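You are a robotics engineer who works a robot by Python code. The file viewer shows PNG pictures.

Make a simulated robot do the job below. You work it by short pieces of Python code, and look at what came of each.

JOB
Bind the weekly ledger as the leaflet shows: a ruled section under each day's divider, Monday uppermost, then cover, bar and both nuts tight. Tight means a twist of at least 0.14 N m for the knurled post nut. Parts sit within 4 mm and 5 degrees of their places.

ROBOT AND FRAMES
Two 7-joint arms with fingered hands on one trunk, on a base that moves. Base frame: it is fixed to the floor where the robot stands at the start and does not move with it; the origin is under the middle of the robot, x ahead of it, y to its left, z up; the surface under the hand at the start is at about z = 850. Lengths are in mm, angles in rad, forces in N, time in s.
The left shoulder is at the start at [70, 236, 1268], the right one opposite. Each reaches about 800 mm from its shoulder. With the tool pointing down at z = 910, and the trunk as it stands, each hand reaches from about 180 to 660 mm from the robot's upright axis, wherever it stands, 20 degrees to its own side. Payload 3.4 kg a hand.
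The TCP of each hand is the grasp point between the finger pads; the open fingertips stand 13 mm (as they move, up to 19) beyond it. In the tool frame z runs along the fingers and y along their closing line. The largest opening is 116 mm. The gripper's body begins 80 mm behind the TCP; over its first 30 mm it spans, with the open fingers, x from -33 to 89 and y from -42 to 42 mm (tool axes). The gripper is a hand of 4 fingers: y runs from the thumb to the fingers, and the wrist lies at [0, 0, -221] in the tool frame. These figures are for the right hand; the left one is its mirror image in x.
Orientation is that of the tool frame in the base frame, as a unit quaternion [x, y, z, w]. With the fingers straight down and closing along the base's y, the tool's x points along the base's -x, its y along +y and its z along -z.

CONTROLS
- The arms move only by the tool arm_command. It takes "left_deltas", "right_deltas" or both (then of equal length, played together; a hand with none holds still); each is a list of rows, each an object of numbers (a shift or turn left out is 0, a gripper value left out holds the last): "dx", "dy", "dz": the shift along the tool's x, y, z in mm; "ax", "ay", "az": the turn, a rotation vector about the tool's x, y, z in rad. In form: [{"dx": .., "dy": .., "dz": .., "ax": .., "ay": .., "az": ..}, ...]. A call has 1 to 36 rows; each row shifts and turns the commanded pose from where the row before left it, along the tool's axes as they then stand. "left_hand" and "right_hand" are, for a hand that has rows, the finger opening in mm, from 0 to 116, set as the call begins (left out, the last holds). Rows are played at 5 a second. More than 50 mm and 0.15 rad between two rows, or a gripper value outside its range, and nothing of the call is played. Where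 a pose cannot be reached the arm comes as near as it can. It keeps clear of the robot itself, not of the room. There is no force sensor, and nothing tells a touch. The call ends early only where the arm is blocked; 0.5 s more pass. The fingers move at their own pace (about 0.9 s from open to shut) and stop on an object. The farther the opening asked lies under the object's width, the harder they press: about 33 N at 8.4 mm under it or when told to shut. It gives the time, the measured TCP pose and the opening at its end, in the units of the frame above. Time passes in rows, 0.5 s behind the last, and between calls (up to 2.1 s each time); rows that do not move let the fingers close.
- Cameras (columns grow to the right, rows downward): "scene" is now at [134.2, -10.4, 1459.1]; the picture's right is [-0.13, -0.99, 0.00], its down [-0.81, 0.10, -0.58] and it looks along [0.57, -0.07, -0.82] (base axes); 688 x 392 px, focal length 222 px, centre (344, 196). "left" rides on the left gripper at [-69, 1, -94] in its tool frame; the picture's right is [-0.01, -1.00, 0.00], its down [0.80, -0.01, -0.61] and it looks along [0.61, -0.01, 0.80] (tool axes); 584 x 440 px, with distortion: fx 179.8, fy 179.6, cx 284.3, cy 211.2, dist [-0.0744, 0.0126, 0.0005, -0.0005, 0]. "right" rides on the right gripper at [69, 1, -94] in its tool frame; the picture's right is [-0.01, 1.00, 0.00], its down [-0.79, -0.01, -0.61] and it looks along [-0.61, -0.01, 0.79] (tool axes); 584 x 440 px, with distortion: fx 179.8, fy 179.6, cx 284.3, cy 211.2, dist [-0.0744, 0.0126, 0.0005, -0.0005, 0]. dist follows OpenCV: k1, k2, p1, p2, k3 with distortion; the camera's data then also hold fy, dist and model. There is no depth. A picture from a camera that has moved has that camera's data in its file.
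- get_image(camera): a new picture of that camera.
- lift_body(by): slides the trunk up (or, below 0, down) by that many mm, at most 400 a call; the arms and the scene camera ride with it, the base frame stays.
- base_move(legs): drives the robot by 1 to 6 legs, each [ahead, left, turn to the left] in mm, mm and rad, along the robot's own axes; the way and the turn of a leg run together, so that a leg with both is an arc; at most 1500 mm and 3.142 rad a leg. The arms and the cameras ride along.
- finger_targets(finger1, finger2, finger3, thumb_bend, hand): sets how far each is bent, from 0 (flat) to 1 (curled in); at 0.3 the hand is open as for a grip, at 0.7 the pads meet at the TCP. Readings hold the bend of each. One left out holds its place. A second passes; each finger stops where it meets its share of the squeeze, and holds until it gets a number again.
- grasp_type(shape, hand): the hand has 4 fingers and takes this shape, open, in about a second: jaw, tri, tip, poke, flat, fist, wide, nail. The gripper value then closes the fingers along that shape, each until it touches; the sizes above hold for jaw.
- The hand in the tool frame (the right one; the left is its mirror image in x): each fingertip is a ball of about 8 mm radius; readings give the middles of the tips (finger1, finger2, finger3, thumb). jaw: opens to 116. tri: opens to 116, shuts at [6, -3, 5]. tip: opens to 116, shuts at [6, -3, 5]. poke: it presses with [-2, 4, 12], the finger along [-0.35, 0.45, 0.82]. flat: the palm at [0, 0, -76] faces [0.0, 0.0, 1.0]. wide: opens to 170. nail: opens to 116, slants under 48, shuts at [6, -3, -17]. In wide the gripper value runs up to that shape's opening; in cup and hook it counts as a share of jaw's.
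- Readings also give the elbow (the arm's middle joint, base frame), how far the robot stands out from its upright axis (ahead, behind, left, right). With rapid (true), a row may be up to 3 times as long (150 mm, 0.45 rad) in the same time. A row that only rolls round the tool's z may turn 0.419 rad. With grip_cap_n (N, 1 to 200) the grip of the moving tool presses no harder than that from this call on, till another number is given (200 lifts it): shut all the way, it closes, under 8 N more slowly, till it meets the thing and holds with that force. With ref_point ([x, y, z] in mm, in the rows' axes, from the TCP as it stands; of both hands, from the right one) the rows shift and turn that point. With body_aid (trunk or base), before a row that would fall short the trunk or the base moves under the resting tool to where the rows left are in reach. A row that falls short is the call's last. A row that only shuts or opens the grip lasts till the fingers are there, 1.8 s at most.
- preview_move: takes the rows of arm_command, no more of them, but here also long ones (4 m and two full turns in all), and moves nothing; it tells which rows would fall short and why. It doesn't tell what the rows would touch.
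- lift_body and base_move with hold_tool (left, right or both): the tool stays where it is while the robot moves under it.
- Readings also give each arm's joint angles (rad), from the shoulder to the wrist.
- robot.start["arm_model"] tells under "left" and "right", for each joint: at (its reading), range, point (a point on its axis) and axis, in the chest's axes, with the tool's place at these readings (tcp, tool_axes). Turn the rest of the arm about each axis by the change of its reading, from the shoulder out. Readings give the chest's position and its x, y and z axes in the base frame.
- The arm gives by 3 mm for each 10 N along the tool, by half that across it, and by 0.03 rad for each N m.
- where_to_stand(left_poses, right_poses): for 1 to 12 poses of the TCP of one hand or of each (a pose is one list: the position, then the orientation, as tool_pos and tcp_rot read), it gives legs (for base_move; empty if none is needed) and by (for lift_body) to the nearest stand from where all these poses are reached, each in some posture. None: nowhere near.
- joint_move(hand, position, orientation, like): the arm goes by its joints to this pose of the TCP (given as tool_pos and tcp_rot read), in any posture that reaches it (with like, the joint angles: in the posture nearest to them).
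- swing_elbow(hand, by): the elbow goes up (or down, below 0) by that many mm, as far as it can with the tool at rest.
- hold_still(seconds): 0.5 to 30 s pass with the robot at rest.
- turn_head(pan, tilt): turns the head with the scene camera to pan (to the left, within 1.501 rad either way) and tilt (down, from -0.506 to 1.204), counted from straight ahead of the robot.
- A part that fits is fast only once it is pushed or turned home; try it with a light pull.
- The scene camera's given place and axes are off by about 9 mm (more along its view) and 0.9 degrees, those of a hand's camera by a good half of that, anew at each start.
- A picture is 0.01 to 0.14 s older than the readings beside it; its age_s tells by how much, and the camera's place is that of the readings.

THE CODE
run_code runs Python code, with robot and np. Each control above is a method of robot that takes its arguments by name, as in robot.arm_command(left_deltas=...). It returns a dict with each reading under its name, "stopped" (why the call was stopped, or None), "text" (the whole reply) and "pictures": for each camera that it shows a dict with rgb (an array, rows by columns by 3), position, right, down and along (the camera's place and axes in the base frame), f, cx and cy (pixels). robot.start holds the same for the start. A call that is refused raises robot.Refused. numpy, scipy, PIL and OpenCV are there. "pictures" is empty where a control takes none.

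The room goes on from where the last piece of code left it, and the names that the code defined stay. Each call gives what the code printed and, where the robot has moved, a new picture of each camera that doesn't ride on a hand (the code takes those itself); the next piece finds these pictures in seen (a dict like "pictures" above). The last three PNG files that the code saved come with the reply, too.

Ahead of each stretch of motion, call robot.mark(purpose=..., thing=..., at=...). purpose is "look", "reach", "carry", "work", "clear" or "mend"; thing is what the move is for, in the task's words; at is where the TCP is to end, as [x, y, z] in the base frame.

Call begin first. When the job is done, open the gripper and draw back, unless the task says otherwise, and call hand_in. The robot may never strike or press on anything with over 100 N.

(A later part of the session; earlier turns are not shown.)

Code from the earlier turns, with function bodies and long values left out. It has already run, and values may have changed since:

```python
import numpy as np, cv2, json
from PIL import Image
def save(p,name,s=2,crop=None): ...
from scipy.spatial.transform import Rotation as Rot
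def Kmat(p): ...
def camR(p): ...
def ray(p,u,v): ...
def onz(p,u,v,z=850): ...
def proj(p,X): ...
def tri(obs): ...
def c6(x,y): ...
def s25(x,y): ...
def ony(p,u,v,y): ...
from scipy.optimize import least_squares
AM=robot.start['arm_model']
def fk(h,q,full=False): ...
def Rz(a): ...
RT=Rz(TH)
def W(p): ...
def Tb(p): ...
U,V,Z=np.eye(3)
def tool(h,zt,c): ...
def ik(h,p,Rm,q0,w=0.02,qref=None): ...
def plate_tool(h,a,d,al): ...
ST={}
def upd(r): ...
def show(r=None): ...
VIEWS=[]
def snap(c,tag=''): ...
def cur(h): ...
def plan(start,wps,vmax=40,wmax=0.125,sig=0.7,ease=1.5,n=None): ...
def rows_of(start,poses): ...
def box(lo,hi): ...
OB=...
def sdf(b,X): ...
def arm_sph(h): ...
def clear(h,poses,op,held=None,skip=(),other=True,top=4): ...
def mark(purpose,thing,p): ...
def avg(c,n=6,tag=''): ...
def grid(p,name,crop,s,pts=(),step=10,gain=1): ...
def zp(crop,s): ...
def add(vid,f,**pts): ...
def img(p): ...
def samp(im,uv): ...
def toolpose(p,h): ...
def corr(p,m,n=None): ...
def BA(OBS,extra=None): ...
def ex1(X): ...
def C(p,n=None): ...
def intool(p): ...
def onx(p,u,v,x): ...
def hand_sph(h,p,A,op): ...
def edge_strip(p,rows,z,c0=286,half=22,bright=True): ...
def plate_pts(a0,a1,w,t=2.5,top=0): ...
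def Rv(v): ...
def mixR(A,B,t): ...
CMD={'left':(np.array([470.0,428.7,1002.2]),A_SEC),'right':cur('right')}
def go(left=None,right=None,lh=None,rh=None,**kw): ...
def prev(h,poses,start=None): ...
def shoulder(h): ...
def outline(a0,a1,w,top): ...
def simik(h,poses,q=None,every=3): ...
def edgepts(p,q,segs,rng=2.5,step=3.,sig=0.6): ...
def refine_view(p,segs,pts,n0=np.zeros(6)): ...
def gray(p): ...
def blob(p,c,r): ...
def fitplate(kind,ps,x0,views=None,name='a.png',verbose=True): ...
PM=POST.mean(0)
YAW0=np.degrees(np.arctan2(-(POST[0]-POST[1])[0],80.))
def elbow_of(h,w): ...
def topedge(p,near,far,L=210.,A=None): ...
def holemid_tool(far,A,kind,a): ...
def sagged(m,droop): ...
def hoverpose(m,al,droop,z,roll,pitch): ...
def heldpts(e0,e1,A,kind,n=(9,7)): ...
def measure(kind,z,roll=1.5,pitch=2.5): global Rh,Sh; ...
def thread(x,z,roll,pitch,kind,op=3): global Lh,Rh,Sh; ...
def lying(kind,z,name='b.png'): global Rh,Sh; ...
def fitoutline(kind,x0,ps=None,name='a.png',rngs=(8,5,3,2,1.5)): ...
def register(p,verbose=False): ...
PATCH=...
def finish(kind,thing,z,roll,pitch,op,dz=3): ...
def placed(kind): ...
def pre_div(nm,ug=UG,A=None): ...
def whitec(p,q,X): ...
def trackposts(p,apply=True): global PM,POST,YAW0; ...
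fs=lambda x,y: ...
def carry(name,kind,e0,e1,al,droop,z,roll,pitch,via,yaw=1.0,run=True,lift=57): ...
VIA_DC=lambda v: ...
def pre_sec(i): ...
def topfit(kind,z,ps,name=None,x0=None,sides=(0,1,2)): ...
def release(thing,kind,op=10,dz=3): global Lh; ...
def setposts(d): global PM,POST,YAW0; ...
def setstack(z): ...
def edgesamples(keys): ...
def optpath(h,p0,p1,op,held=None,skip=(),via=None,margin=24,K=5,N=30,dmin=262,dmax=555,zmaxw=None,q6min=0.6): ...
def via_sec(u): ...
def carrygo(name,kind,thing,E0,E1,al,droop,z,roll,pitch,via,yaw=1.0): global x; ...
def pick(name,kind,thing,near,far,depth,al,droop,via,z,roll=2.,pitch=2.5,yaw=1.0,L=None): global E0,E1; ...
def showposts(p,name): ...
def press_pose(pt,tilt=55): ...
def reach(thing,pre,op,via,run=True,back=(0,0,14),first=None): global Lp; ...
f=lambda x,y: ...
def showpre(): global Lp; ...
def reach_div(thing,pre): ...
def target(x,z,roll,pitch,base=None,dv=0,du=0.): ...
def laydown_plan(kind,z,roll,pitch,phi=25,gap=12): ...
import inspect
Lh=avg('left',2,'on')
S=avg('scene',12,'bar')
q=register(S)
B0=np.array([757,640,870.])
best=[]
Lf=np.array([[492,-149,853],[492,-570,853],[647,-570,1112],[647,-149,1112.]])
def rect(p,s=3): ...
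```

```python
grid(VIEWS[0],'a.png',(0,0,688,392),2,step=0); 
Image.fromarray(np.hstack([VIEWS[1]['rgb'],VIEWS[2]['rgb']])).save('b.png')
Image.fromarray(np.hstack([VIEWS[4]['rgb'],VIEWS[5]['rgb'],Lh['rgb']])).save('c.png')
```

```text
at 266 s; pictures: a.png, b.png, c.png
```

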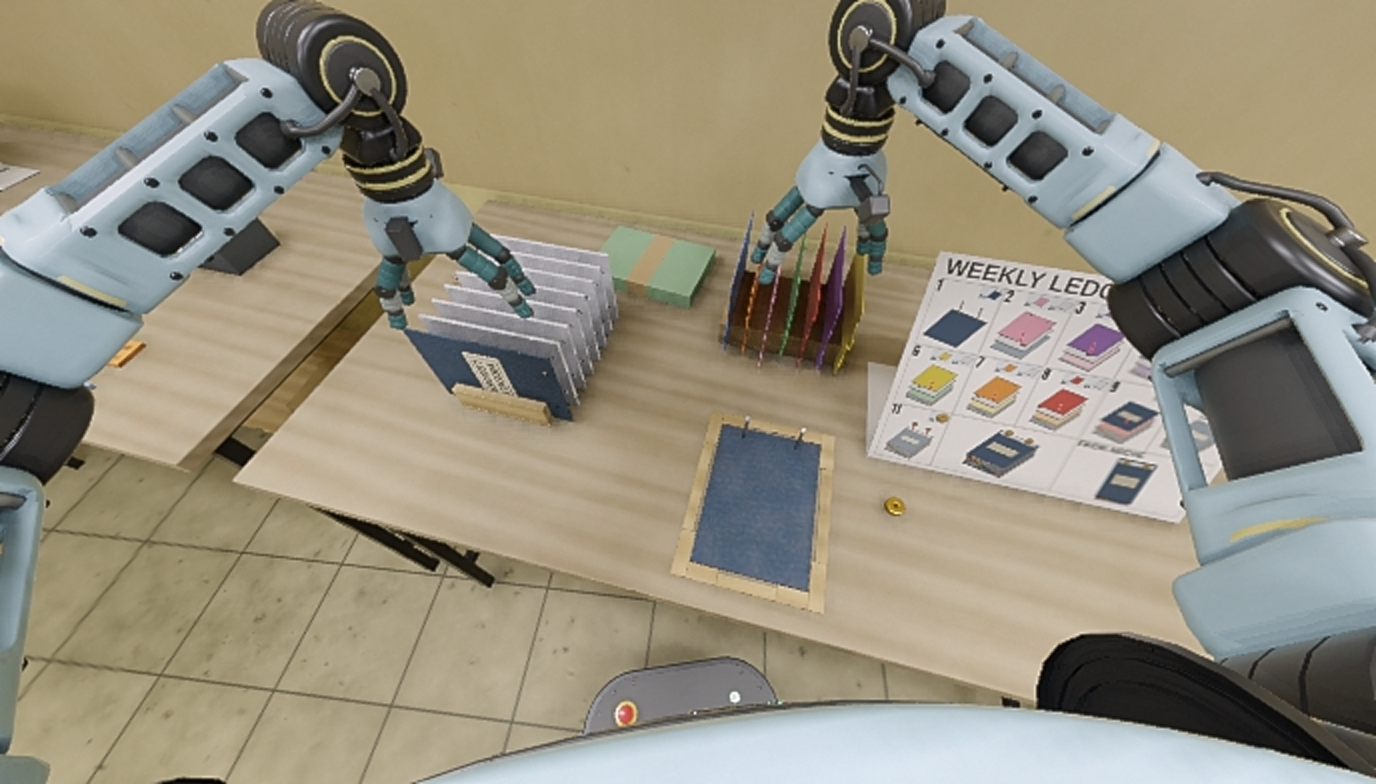

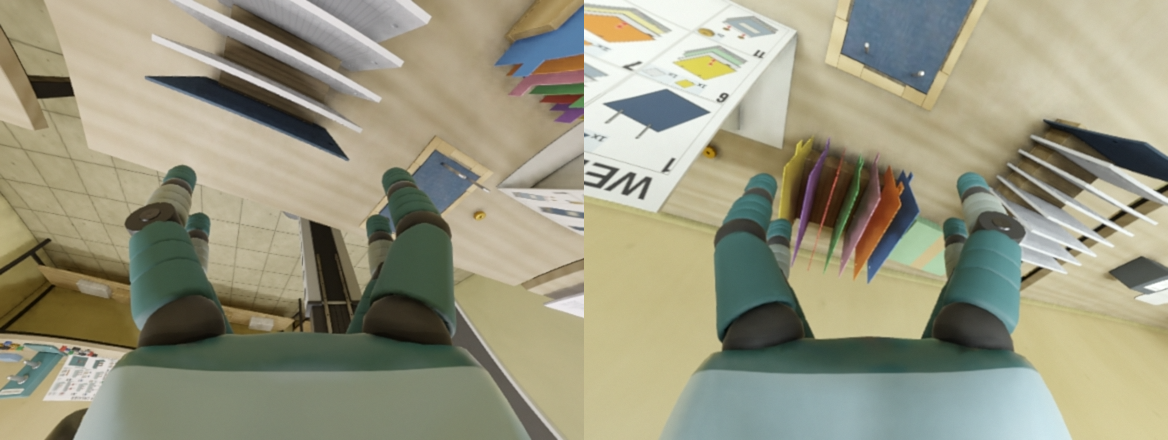

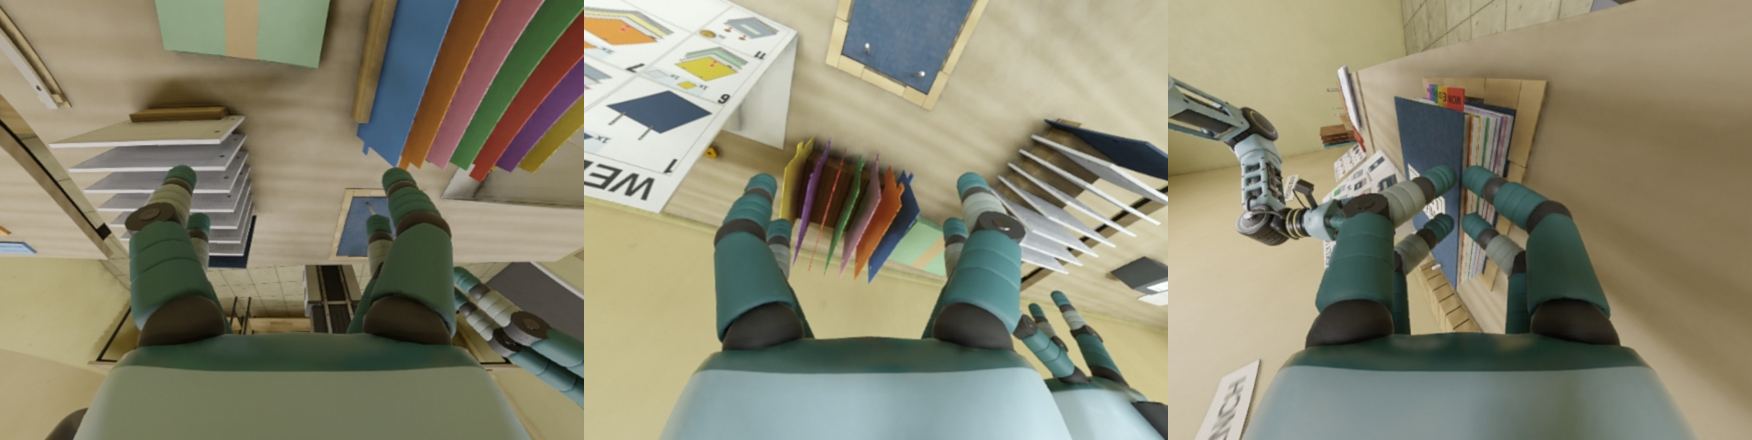

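```python
c0=C(VIEWS[0])
for nm,px,z in(('leg foot',(246,292),0),('leg2',(216,284),0),('leg top',(160,254),700),('right leg',(505,352),0),('base front L',(305,338),300),('base front R',(370,330),300),('base front L',(305,338),200),('base front R',(370,330),200)):
    print(nm,onz(c0,*px,z).round())
print(Tb([-5.2,.7,0]), Tb(ST['robot x, y, heading'][:2]+[0]), AM['left']['range'])
A_BAR=tool('left',-Z,-U); G=np.array([754.5,646.5,871.5])
def qt(A): return Rot.from_matrix(RT@A).as_quat().round(5).tolist()
print(robot.where_to_stand(left_poses=[list(map(float,W(G)))+qt(A_BAR),list(map(float,W(G+[0,0,50])))+qt(A_BAR)])['text'])
```

```text
leg foot [275. 688.   0.]
leg2 [272. 892.   0.]
leg top [245. 730. 700.]
right leg [ 336. -809.    0.]
base front L [135. 213. 300.]
base front R [234. -59. 300.]
base front L [136. 228. 200.]
base front R [243. -67. 200.]
[-5.09 -1.25  0.  ] [155.05 -26.09   0.  ] [[-1.15192, 2.96706], [-0.40143, 2.56563], [-2.56563, 2.56563], [0.03491, 2.51327], [-2.86234, 2.86234], [-2.00713, 2.00713], [-3.00197, 3.00197]]
legs: [[0.0, 375.0, 0.0], [0.0, 0.0, -0.524]]
by: -100.0
at 266 s; pictures: scene
```

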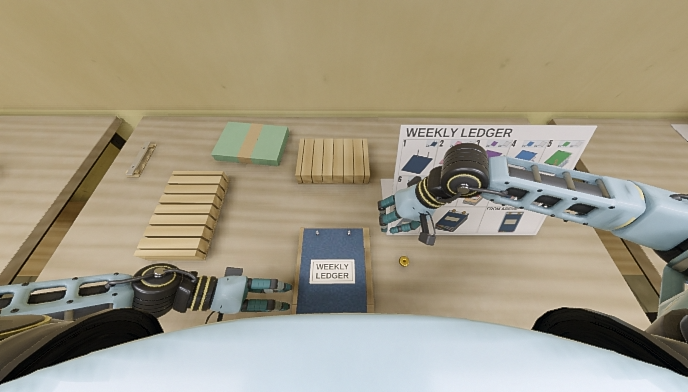

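```python
print(OB['leaflet'],OB['lfoot'])
N2=np.array([745,-298,859.])
def armclear(sh,w,ang,h='right'):
    d=w-sh;D=np.linalg.norm(d);n=d/D;a=(275**2-305**2+D*D)/(2*D);r=np.sqrt(max(275**2-a*a,1))
    up=Z-n*n[2];up/=np.linalg.norm(up);out=np.cross(n,up)*(1 if h=='right' else -1)
    e=sh+n*a+r*(np.cos(ang)*up+np.sin(ang)*out); F=np.linspace(w,e,30)
    return round((sdf(OB['leaflet'],F)-np.linspace(45,55,30)).min()),e.round(),round(D)
for u0,v0,th,dz in((210,-28,0,0),(210,-28,0,80),(210,-28,15,0),(210,-28,15,80),(210,-60,25,0),(210,-60,25,80),(180,-60,30,60),(240,-28,0,60)):
    t=np.radians(th); sh=np.array([u0+66*np.cos(t)+236*np.sin(t),v0+66*np.sin(t)-236*np.cos(t),1268+dz])
    print((u0,v0,th,dz),sh.round(),[armclear(sh,N2+[0,0,225],np.radians(a))[0] for a in(0,20,40,60,90)],armclear(sh,N2+[0,0,225],0)[1:])
r=robot.preview_move(right_deltas=[dict(dz=-20.)]); print(r['text']); print(r.keys())
grid(VIEWS[2],'a.png',(60,10,240,190),6,step=10); grid(VIEWS[113],'b.png',(0,0,300,260),4,step=20);
```

```text
(array([ 572., -360.,  981.]), array([[ 0.5 ,  0.  , -0.87],
       [ 0.  ,  1.  ,  0.  ],
       [ 0.87,  0.  ,  0.5 ]]), array([151.2, 211. ,   3. ])) (array([ 594. , -359.5,  853. ]), array([[1., 0., 0.],
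       [0., 1., 0.],
       [0., 0., 1.]]), array([ 98. , 210.5,   3. ]))
(210, -28, 0, 0) [ 276. -264. 1268.] [7, 4, -3, -15, -41] (array([ 546., -284., 1315.]), 505)
(210, -28, 0, 80) [ 276. -264. 1348.] [8, 6, 0, -9, -26] (array([ 549., -284., 1317.]), 539)
(210, -28, 15, 0) [ 335. -239. 1268.] [22, 18, 9, -5, -39] (array([ 595., -276., 1349.]), 453)
(210, -28, 15, 80) [ 335. -239. 1348.] [25, 22, 14, 2, -23] (array([ 607., -278., 1355.]), 491)
(210, -60, 25, 0) [ 370. -246. 1268.] [30, 26, 17, 1, -36] (array([ 625., -281., 1364.]), 421)
(210, -60, 25, 80) [ 370. -246. 1348.] [33, 30, 22, 9, -20] (array([ 641., -284., 1370.]), 462)
(180, -60, 30, 60) [ 355. -231. 1328.] [29, 26, 17, 3, -26] (array([ 624., -277., 1363.]), 465)
(240, -28, 0, 60) [ 306. -264. 1328.] [18, 15, 8, -3, -28] (array([ 580., -285., 1340.]), 503)
every row is in reach
right fingertips at the last pose, as now bent (base frame): [[388.0, -293.0, 975.0], [424.0, -307.0, 975.0], [415.0, -328.0, 966.0], [380.0, -313.0, 965.0]]
dict_keys(['stopped', 'text', 'every row is in reach', 'right fingertips at the last pose, as now bent (base frame)', 'pictures'])
at 266 s; pictures: scene, a.png, b.png
```

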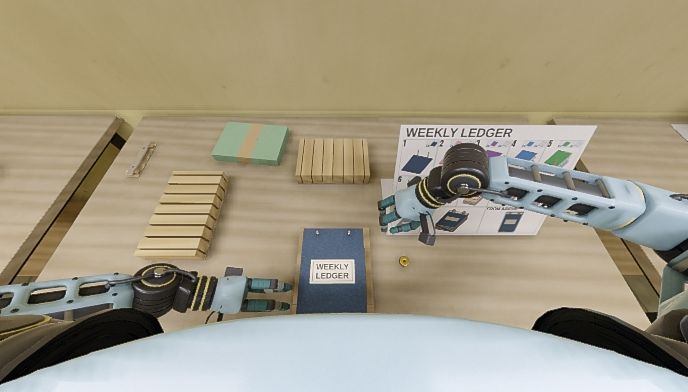

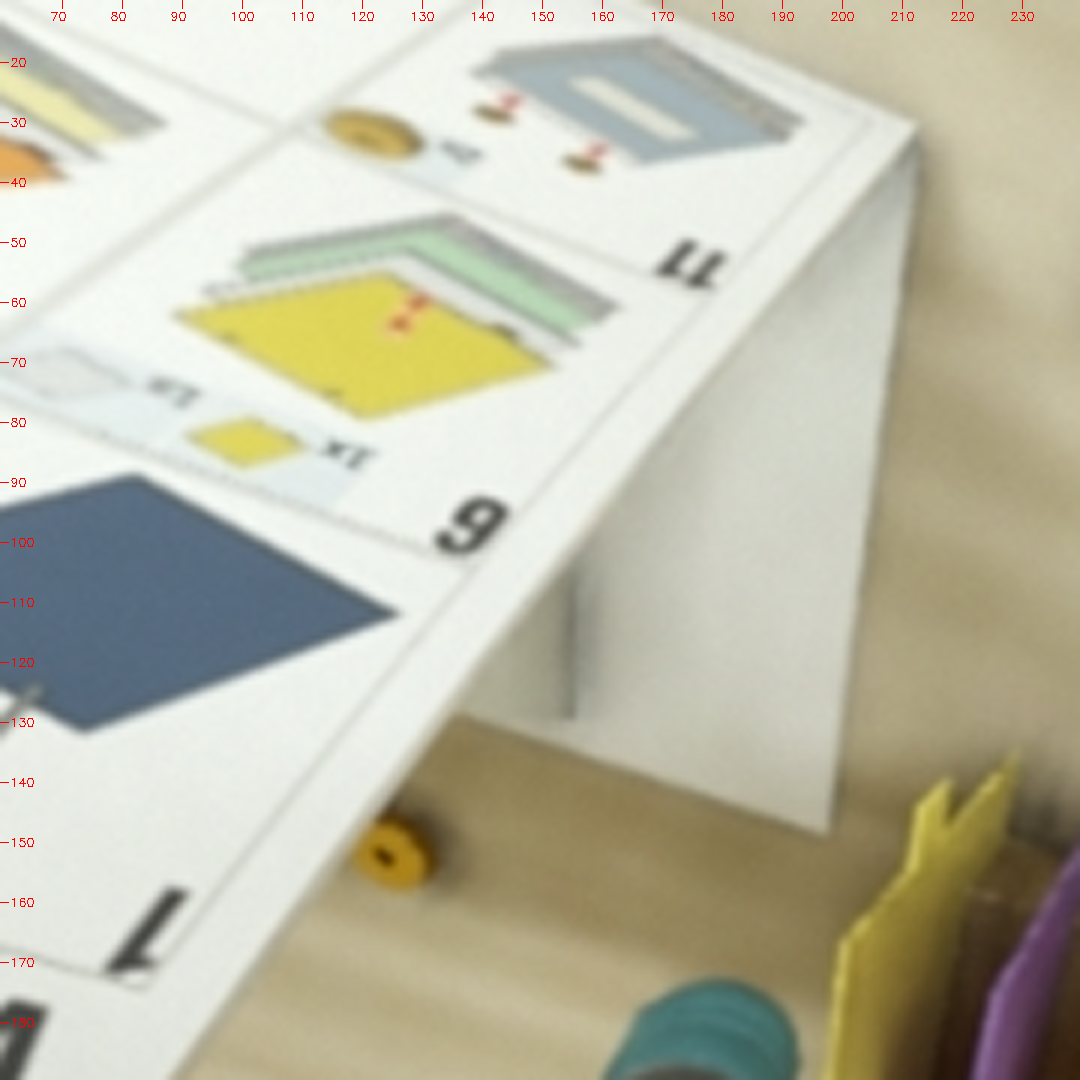

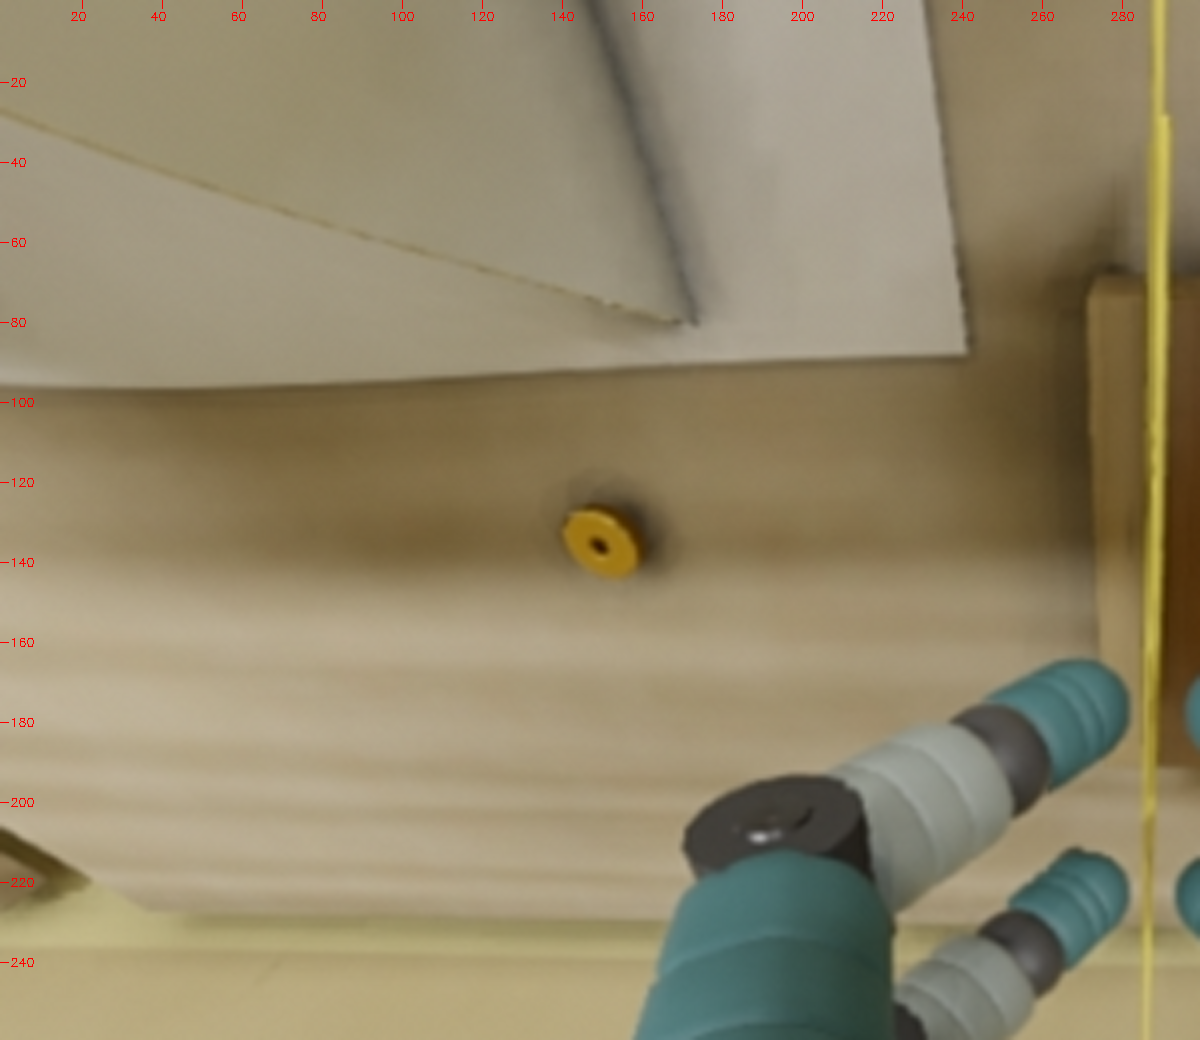

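```python
OB['cradle']=box((683,626,850),(826,667,869)); OB['strut']=box((600,-455,850),(684,-265,1040))
print(list(OB))
DB=np.array([55,260,0.]); BAR0=np.array([754.5,646.5,868.5])
ride=(np.r_[BAR0[:2],945]-DB,A_BAR)
p,A=CMD['left']
mid=optpath('left',CMD['left'],ride,30,margin=35)
pl=plan(CMD['left'],mid); print(len(pl),clear('left',pl[1:],34),prev('left',pl)); simik('left',pl)
print([round(np.linalg.norm(a-221*b[:,2]-shoulder('left'))) for a,b in pl])
print(clear('left',[(ride[0]+DB*s,A_BAR) for s in np.linspace(0,1,12)],34))
```

```text
['table', 'frame', 'postL', 'postR', 'srack', 'drack', 'bundle', 'nut1', 'lfoot', 'leaflet', 'stack', 'cradle', 'strut']
14 [(('hand', 'srack'), (33.9, 8)), (('hand', 'table'), (43.5, 0)), (('hand', 'bundle'), (49.3, 12)), (('hand', 'stack'), (53.7, 0))] every row is in reach
0 [336. 111. 922.] [-0.   -0.86 -0.52] [ 0.33  1.63 -1.44  2.37 -0.61  0.41  0.98] 0.0 0.0 [ 229.  483. 1256.] [ 337.  301. 1037.]
3 [416. 185. 935.] [-0.05 -0.78 -0.63] [ 0.46  1.67 -1.23  2.19 -0.76  0.73  1.32] 0.0 0.0 [ 230.  484. 1270.] [ 426.  357. 1074.]
6 [508. 250. 946.] [-0.03 -0.57 -0.82] [ 0.62  1.53 -1.05  1.98 -1.13  1.02  1.74] 0.0 0.0 [ 255.  481. 1244.] [ 516.  376. 1128.]
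9 [601. 314. 953.] [-0.02 -0.31 -0.95] [ 0.85  1.26 -1.02  1.66 -1.48  1.36  1.87] 0.0 0.0 [ 313.  461. 1206.] [ 604.  382. 1163.]
12 [689. 379. 946.] [-0.   -0.03 -1.  ] [ 1.08  0.95 -1.12  1.19 -1.81  1.51  1.76] 0.0 0.0 [ 387.  416. 1192.] [ 690.  386. 1168.]
13 [699. 386. 945.] [-0. -0. -1.] [ 1.11  0.91 -1.13  1.12 -1.85  1.51  1.73] 0.0 0.0 [ 397.  408. 1193.] [ 700.  386. 1166.]
[272, 288, 304, 317, 331, 347, 365, 386, 408, 432, 458, 485, 510, 519]
[(('hand', 'srack'), (34.0, 0)), (('hand', 'bundle'), (48.7, 1)), (('hand', 'cradle'), (63.5, 9)), (('hand', 'table'), (82.5, 0))]
at 266 s; pictures: scene
```

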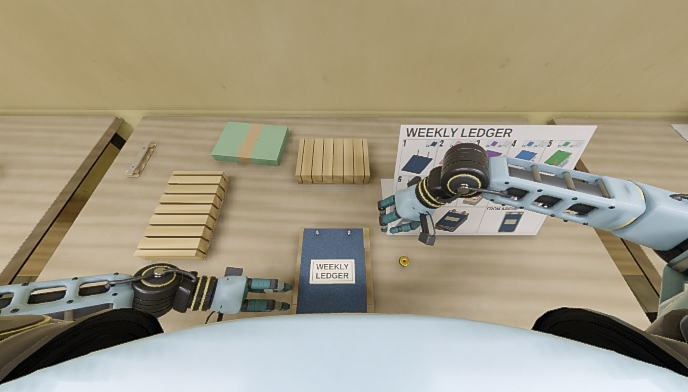

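```python
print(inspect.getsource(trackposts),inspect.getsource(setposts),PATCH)
Rc=avg('right',8,'cover on'); qRc=register(Rc); print(qRc['reg'])
try: print(trackposts(Rc,False))
except Exception as e: print('track',e)
mark('reach','bar',BAR0+[0,0,3]); go(left=pl,lh=36)
r=robot.base_move(legs=[[55,260,0]],hold_tool='right'); upd(r); print(r['text'])
for h in('left','right'): print(h,cur(h)[0].round(1),CMD[h][0].round(1),np.degrees(Rot.from_matrix(cur(h)[1]@CMD[h][1].T).as_rotvec()).round(2))
Lp=avg('left',4,'bar pre'); grid(Lp,'a.png',(180,10,400,300),4,step=20);
```

```text
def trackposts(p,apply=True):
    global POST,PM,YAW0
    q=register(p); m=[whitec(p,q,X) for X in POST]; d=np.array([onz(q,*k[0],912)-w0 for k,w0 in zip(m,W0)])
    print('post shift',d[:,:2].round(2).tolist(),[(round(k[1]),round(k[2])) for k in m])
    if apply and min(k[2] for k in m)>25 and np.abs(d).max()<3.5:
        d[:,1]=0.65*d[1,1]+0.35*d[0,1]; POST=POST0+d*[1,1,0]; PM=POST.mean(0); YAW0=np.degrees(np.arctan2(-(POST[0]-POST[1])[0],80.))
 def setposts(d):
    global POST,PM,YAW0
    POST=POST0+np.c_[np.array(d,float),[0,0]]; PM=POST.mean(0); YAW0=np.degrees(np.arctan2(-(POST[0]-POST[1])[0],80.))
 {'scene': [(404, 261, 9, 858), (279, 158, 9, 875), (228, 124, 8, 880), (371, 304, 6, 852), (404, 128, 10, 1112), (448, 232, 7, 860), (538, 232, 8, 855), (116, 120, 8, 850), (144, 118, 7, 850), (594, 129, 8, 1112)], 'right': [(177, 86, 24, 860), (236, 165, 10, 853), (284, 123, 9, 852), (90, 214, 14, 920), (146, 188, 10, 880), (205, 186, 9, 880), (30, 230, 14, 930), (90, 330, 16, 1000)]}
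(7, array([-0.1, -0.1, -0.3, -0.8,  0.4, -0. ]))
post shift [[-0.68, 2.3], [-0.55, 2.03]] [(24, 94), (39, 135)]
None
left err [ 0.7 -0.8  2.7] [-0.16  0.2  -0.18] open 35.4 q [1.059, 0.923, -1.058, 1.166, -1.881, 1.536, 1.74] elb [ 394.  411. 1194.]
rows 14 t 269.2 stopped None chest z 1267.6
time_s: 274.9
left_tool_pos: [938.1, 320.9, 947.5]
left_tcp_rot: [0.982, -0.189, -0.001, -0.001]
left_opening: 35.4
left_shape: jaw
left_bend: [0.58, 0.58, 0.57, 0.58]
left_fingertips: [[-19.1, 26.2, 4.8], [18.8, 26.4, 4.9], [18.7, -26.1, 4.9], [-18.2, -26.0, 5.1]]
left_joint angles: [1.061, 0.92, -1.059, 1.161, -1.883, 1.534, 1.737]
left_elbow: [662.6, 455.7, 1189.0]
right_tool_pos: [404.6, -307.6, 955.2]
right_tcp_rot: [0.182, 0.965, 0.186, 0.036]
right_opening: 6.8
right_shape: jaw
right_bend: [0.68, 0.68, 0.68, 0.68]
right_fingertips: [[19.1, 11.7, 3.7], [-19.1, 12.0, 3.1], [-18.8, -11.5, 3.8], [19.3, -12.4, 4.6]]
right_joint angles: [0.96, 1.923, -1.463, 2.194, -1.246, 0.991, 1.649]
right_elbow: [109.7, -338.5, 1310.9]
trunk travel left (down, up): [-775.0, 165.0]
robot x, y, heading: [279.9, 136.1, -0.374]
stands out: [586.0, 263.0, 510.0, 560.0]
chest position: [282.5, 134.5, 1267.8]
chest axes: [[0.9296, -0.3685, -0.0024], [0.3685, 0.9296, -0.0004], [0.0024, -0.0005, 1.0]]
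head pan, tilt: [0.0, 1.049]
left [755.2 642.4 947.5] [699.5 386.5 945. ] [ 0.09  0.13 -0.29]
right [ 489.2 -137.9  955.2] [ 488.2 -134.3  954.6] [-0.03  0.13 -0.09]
at 275 s; pictures: scene, a.png
```

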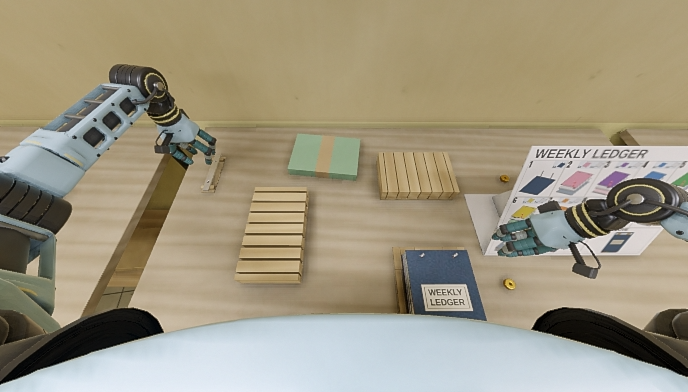

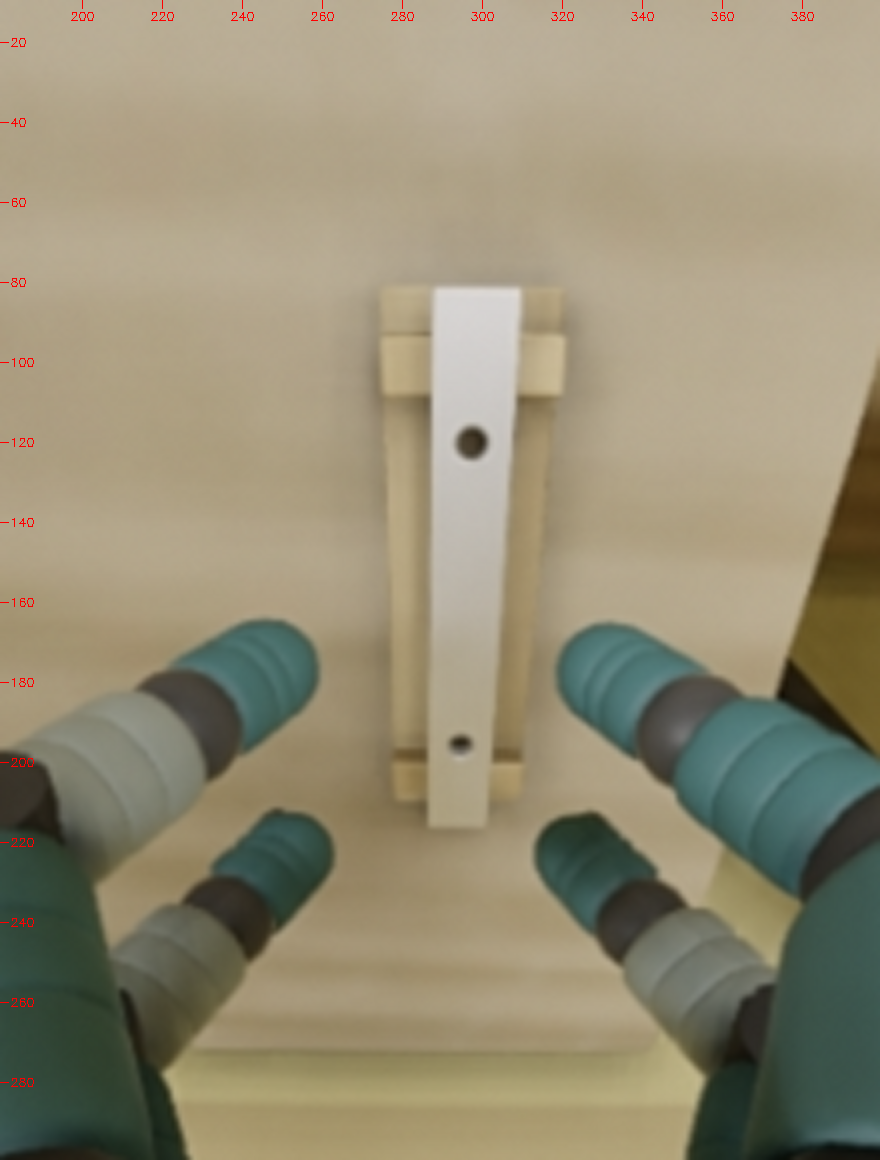

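```python
CMD['left']=(cur('left')[0]-[0.7,-0.8,2.7],A_BAR); CMD['right']=(cur('right')[0]-[0,0,.5],CMD['right'][1])
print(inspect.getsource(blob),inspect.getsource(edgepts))
qi=intool(Lp); A=A_BAR
def relz(qi,A,px,dz):
    o,d=ray(qi,*px); o,d=A@o,A@d; return o+d*(dz-o[2])/d[2]
h0=blob(Lp,(297.3,120),6)[0]; h1=blob(Lp,(294.5,195.5),4.5)[0]; print(h0,h1)
for dz in(-74,-77,-80,-83):
    a,b=relz(qi,A,h0,dz),relz(qi,A,h1,dz); cs=[relz(qi,A,c,dz) for c in((287.7,81.5),(309.7,81.7),(286.5,216.2),(301.2,216.2))]
    print(dz,a.round(1),b.round(1),round(np.linalg.norm(a-b),1),[c[:2].round(1).tolist() for c in cs])
S2=avg('scene',6,'left stand'); q2=C(S2); ql=C(Lp)
grid(S2,'b.png',(185,145,245,205),14,step=5); grid(Lp,'a.png',(265,70,335,225),8,step=10);
```

```text
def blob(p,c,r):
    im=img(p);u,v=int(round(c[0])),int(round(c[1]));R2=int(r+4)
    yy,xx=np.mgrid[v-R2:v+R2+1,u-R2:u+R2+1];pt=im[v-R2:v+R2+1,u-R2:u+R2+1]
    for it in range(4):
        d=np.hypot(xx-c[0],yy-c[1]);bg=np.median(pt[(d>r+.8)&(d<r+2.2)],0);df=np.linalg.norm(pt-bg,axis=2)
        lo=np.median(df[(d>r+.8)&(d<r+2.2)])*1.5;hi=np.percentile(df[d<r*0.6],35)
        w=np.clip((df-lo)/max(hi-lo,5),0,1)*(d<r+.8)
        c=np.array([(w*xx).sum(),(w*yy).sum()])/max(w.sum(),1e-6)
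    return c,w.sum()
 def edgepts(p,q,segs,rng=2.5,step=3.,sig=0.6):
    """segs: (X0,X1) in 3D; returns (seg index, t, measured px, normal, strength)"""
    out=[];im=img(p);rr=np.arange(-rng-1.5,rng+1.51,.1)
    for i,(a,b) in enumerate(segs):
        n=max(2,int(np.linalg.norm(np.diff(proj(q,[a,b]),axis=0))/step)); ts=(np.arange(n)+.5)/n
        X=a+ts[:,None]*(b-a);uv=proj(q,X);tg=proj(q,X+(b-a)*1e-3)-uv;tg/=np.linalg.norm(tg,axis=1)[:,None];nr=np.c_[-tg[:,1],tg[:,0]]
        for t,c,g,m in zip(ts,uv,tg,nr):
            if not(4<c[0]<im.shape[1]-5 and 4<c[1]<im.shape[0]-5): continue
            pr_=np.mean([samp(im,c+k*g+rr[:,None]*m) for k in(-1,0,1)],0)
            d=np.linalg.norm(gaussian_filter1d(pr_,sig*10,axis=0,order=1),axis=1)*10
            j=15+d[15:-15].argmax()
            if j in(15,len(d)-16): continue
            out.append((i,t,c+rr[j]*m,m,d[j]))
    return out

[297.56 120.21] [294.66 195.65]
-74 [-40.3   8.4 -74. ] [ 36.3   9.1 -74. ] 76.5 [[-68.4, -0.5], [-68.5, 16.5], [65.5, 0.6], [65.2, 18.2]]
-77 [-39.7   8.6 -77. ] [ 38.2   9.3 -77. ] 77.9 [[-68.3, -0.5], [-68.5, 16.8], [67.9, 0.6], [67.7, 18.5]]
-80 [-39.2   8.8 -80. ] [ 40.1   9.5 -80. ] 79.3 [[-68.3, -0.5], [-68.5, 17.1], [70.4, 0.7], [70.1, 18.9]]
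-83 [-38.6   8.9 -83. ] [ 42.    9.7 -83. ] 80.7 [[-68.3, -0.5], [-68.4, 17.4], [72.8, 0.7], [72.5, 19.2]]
at 275 s; pictures: b.png, a.png
```

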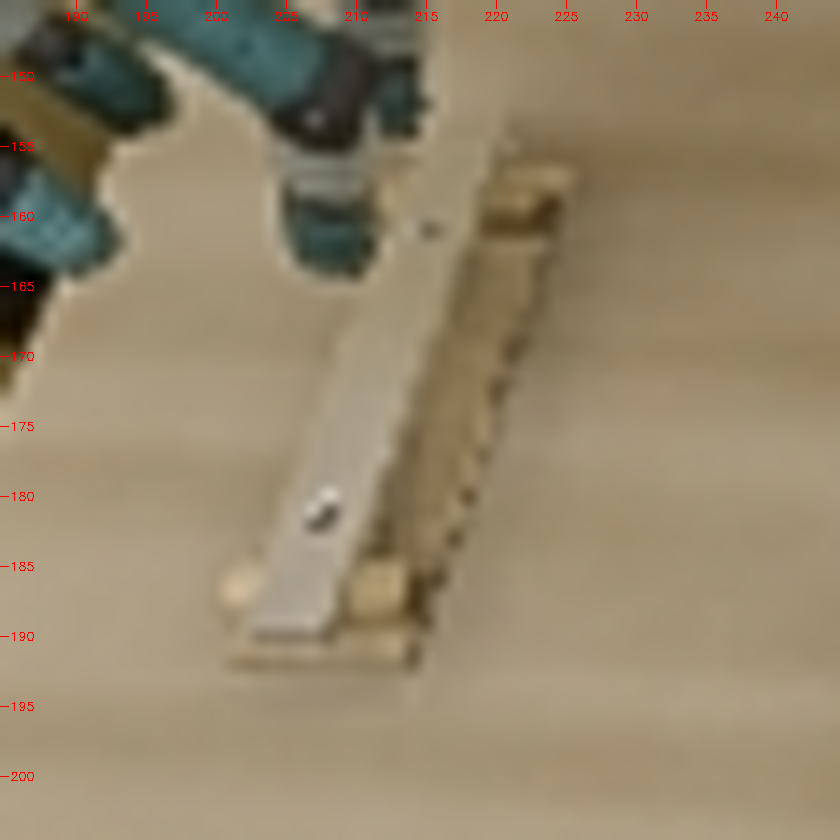

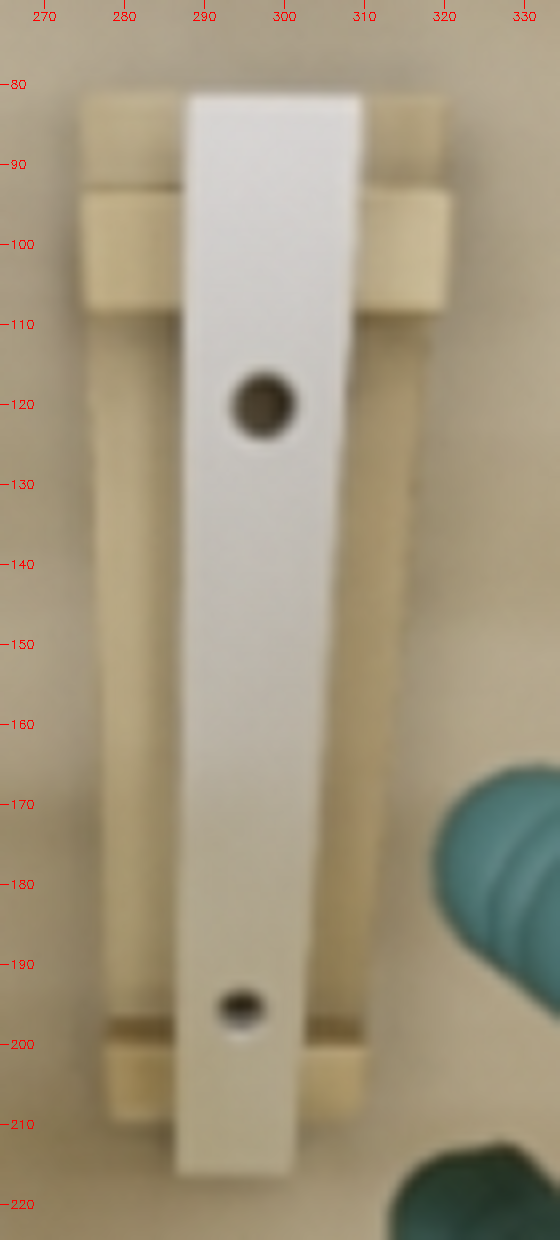

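```python
p,A=CMD['left']; A2=Rv([0,0,.5])@A; P1=p+[1,9.1,-62]
go(left=plan(CMD['left'],[(p+[.8,8,-35],A2,25),(P1,A2,18)]),lh=32)
Lp2=avg('left',4,'bar near'); grid(Lp2,'a.png',(220,50,360,290),5,step=10);
```

```text
left err [ 1.2 -2.1  2.7] [ 0.18  0.27 -0.2 ] open 32.4 q [0.991, 0.843, -1.084, 0.998, -1.904, 1.4, 1.667] elb [ 456.  650. 1169.]
rows 5 t 276.4 stopped None chest z 1268.2
at 276 s; pictures: scene, a.png
```

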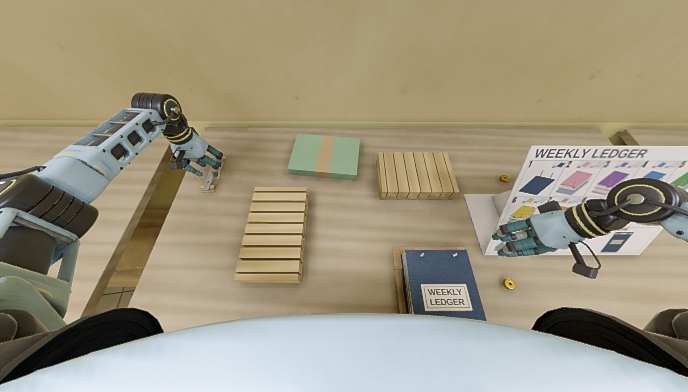

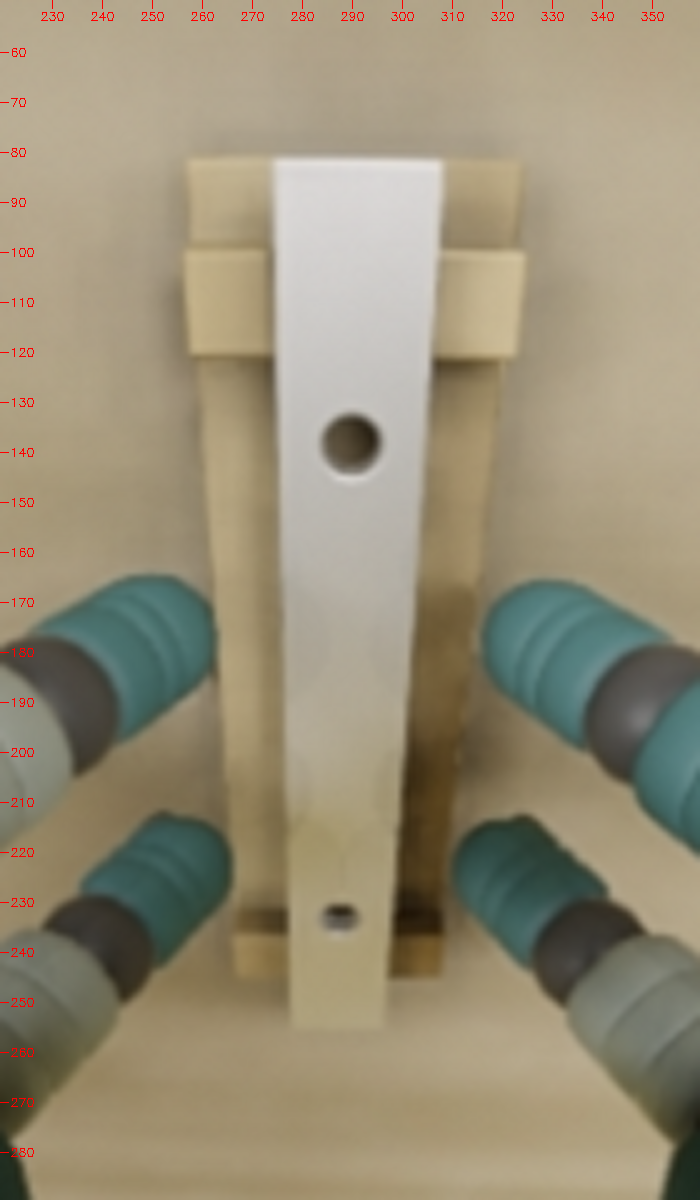

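```python
BARS=dict(L=140.,W=18.,r=3.5)
def barsegs(L,Wd,r,holes=True):
    a,b=L/2,Wd/2
    sg=[((-a+2,b,0),(-28,b,0)),((-10,b,0),(10,b,0)),((28,b,0),(a-2,b,0)),((-a+2,-b,0),(-28,-b,0)),((-10,-b,0),(10,-b,0)),((28,-b,0),(a-2,-b,0)),((-a,b-2,0),(-a,-b+2,0)),((a,b-2,0),(a,-b+2,0))]
    if holes:
        t=np.linspace(0,2*np.pi,13)
        for c in(-40,40): sg+=[((c+r*np.cos(t0),r*np.sin(t0),0),(c+r*np.cos(t1),r*np.sin(t1),0)) for t0,t1 in zip(t[:-1],t[1:])]
    return np.array(sg,float)
def fitbar(views,x0,free=False,rngs=(4,2,1.2,1.),name='a.png',crop=(250,50,330,290),prior=(3,3,3)):
    # views: (picture, camera); x: centre of the top face, rotation vector (deg), L, W, r
    x=np.r_[x0[:6],BARS['L'],BARS['W'],BARS['r']]; xs=x.copy()
    tf=lambda x,Y:np.asarray(Y,float)@Rv(x[3:6]).T+x[:3]
    for it,rng in enumerate(rngs):
        sg=barsegs(*x[6:9],holes=it>0); data=[]
        for p,q in views:
            E=[e for e in edgepts(p,q,[(tf(x,a),tf(x,b)) for a,b in sg],rng=rng,step=3) if e[4]>4]
            data.append((q,np.array([e[0] for e in E]),np.array([e[1] for e in E]),np.array([e[2] for e in E]),np.array([e[3] for e in E])))
        def f(x):
            s=barsegs(*x[6:9]); out=[((proj(q,tf(x,s[si,0]+t[:,None]*(s[si,1]-s[si,0])))-uv)*nr).sum(1)/0.4 for q,si,t,uv,nr in data]
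            return np.concatenate(out+[(x[6:9]-xs[6:9])/(np.array([3,1,.5]) if free else np.array([.05,.1,.1])),(x[3:6]-xs[3:6])/np.array(prior)])
        s=least_squares(f,x,loss='cauchy'); x=s.x
    print('bar',x.round(2),'res',round(np.median(np.abs(s.fun))*.4,2))
    ol=np.vstack([tf(x,np.linspace(a,b,4)) for a,b in barsegs(*x[6:9])])
    if name: Image.fromarray(np.hstack([grid(p,None,crop,4,[proj(q,ol)],step=0) for p,q in views])).save(name)
    return x
def shifted(q,d,Rm=np.eye(3)):
    q=dict(q); q['position']=Rm@q['position']+d
    for k in('right','down','along'): q[k]=Rm@q[k]
    return q
q2=shifted(intool(Lp2),np.zeros(3),A2); q1=shifted(intool(Lp),p-P1,A)
xb=fitbar([(Lp2,q2)],np.r_[0,0,-18.5,0,0,.5],prior=(.1,.2,3),name=None)
xb1=fitbar([(Lp,q1)],np.r_[0,0,-18.5,0,0,.5],prior=(.1,.2,3),name=None)
xb=fitbar([(Lp2,q2)],xb,free=True,prior=(.1,.2,3))
```

```text
bar [  0.16   1.29 -20.26   0.    -0.64   0.38 139.99  18.05   3.52] res 0.11
bar [  0.35   0.08 -19.82   0.    -0.13   0.48 139.99  18.02   3.32] res 0.12
bar [  0.05   1.29 -20.08   0.    -0.64   0.38 139.75  18.03   3.53] res 0.1
at 276 s; pictures: a.png
```

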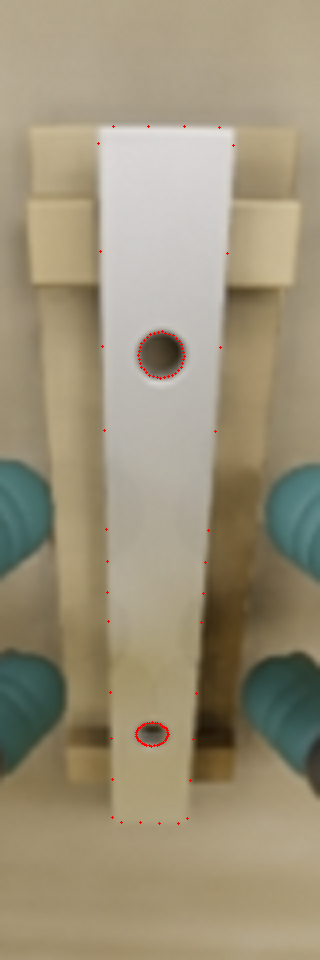

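```python
G=P1+[0.1,0.8,-17]
go(left=plan(CMD['left'],[(G,A2,9)],ease=1))
go(left=[CMD['left']],lh=0,grip_cap_n=20); print(ST['left_fingertips'])
Lg=avg('left',4,'bar grip'); qg=shifted(intool(Lg),np.zeros(3),A2)
xg=fitbar([(Lg,qg)],np.r_[0,0.5,-3.2,0,-.5,.5],prior=(1,1,3),crop=(230,50,350,290))
```

```text
left err [ 0.5 -2.9  2.4] [ 0.18  0.27 -0.2 ] open 32.4 q [0.974, 0.817, -1.091, 0.949, -1.909, 1.363, 1.648] elb [ 457.  645. 1162.]
rows 3 t 277.6 stopped None chest z 1268.2
left err [ 0.5 -2.9  2.3] [ 0.18  0.27 -0.2 ] open 14.5 q [0.974, 0.817, -1.091, 0.951, -1.909, 1.361, 1.648] elb [ 457.  645. 1162.]
rows 1 t 279.1 stopped None chest z 1268.2
[[-19.4, 14.9, 3.9], [19.2, 14.6, 4.1], [18.8, -12.6, 3.7], [-18.4, -13.7, 4.5]]
bar [  1.37   0.76  -2.36   0.36  -0.41  -0.06 140.    18.04   3.61] res 0.1
at 279 s; pictures: scene, a.png
```

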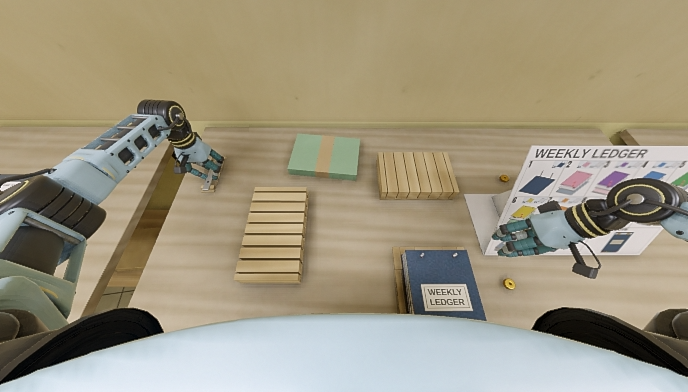

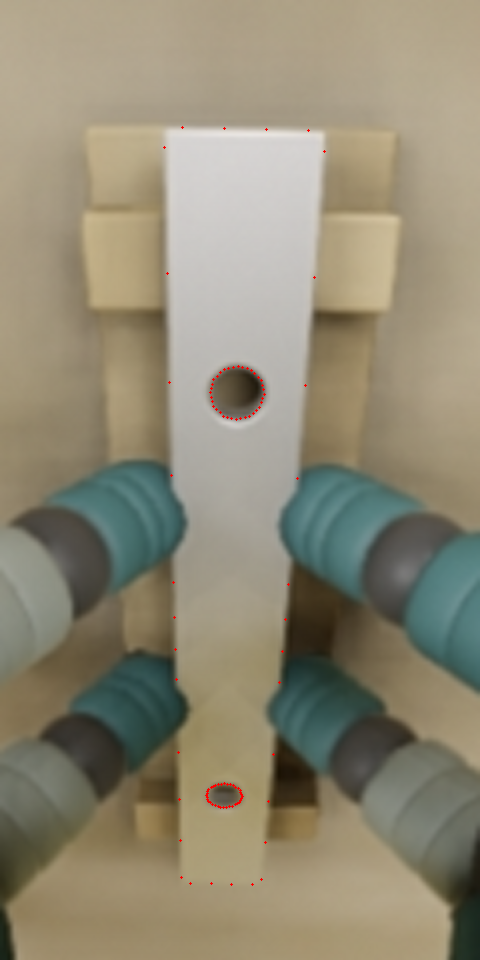

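```python
A_BP=Rv([0,0,YAW0])@tool('left',-Z,V)
HB=np.array([[a,b,c] for a in np.linspace(-70,70,9) for b in(-9,9) for c in(2.4,6.4)])
p,A=CMD['left']; up=(p+[0,0,32],A); hovB=(np.array([PM[0]+21,PM[1]+1.5,930.]),A_BP)
mid=optpath('left',up,(hovB[0]+[5,10,14],A_BP),14,HB,margin=32,skip=('cradle',))
pl=plan(CMD['left'],[up+(14,)]+mid+[hovB+(12,)]); print(len(pl),clear('left',pl[3:],14,HB,top=6),prev('left',pl)); simik('left',pl)
print([round(np.linalg.norm(a-221*b[:,2]-shoulder('left'))) for a,b in pl])
```

```text
23 [(('hand', 'postL'), (9.9, 18)), (('held', 'postL'), (10.9, 19)), (('held', 'postR'), (11.9, 19)), (('hand', 'postR'), (15.0, 19)), (('hand', 'stack'), (15.5, 19)), (('held', 'stack'), (21.6, 19))] left hand would fall short: row 21, 22, 23 (row 21: the arm would meet the robot's body; short by 26.0 mm and 0.052 rad; no clear posture reaches the last pose from here; it does with the base -71.0 mm ahead and -71.0 to the left; it does with the tool turned by [-0.244, -0.105, 0.0] rad about the base axes; with body_aid the robot looks for a place from which the rows are in reach)
0 [756. 653. 870.] [-0.  0. -1.] [ 0.99  0.79 -1.09  0.9  -1.91  1.36  1.63] 0.0 0.0 [ 460.  640. 1164.] [ 756.  653. 1092.]
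3 [741. 620. 908.] [-0.  0. -1.] [ 0.99  0.9  -1.09  1.19 -1.9   1.45  1.72] 0.0 0.0 [ 443.  661. 1175.] [ 742.  620. 1130.]
6 [697. 515. 937.] [-0.01  0.   -1.  ] [ 0.97  0.93 -1.12  1.62 -1.91  1.55  1.83] 0.0 0.0 [ 436.  668. 1176.] [ 699.  515. 1159.]
9 [654. 406. 948.] [-0.01  0.   -1.  ] [ 0.99  0.79 -1.19  1.84 -1.96  1.64  1.9 ] 0.0 0.0 [ 460.  639. 1162.] [ 656.  405. 1169.]
12 [612. 295. 949.] [-0.01  0.   -1.  ] [ 1.02  0.52 -1.29  1.87 -2.02  1.7   1.94] 0.0 0.0 [ 496.  575. 1145.] [ 613.  295. 1170.]
15 [570. 185. 950.] [-0.  0. -1.] [ 1.06  0.17 -1.39  1.74 -2.05  1.72  1.89] 0.0 0.0 [ 519.  483. 1139.] [ 571.  184. 1171.]
18 [528.  75. 949.] [-0.  0. -1.] [ 1.08 -0.21 -1.48  1.43 -2.07  1.69  1.74] 0.0 0.0 [ 509.  378. 1149.] [ 528.   74. 1170.]
21 [500.   3. 933.] [-0.  0. -1.] [ 1.09 -0.38 -1.57  1.26 -2.05  1.54  1.63] 12.0 0.07 [ 493.  335. 1157.] [ 499.   30. 1154.]
22 [498.   1. 930.] [ 0.  0. -1.] [ 1.08 -0.38 -1.57  1.26 -2.07  1.53  1.63] 13.2 0.07 [ 492.  335. 1154.] [ 498.   30. 1151.]
[544, 540, 530, 510, 485, 461, 439, 421, 407, 396, 390, 387, 389, 394, 404, 417, 433, 452, 473, 496, 514, 523, 526]
at 279 s; pictures: scene
```

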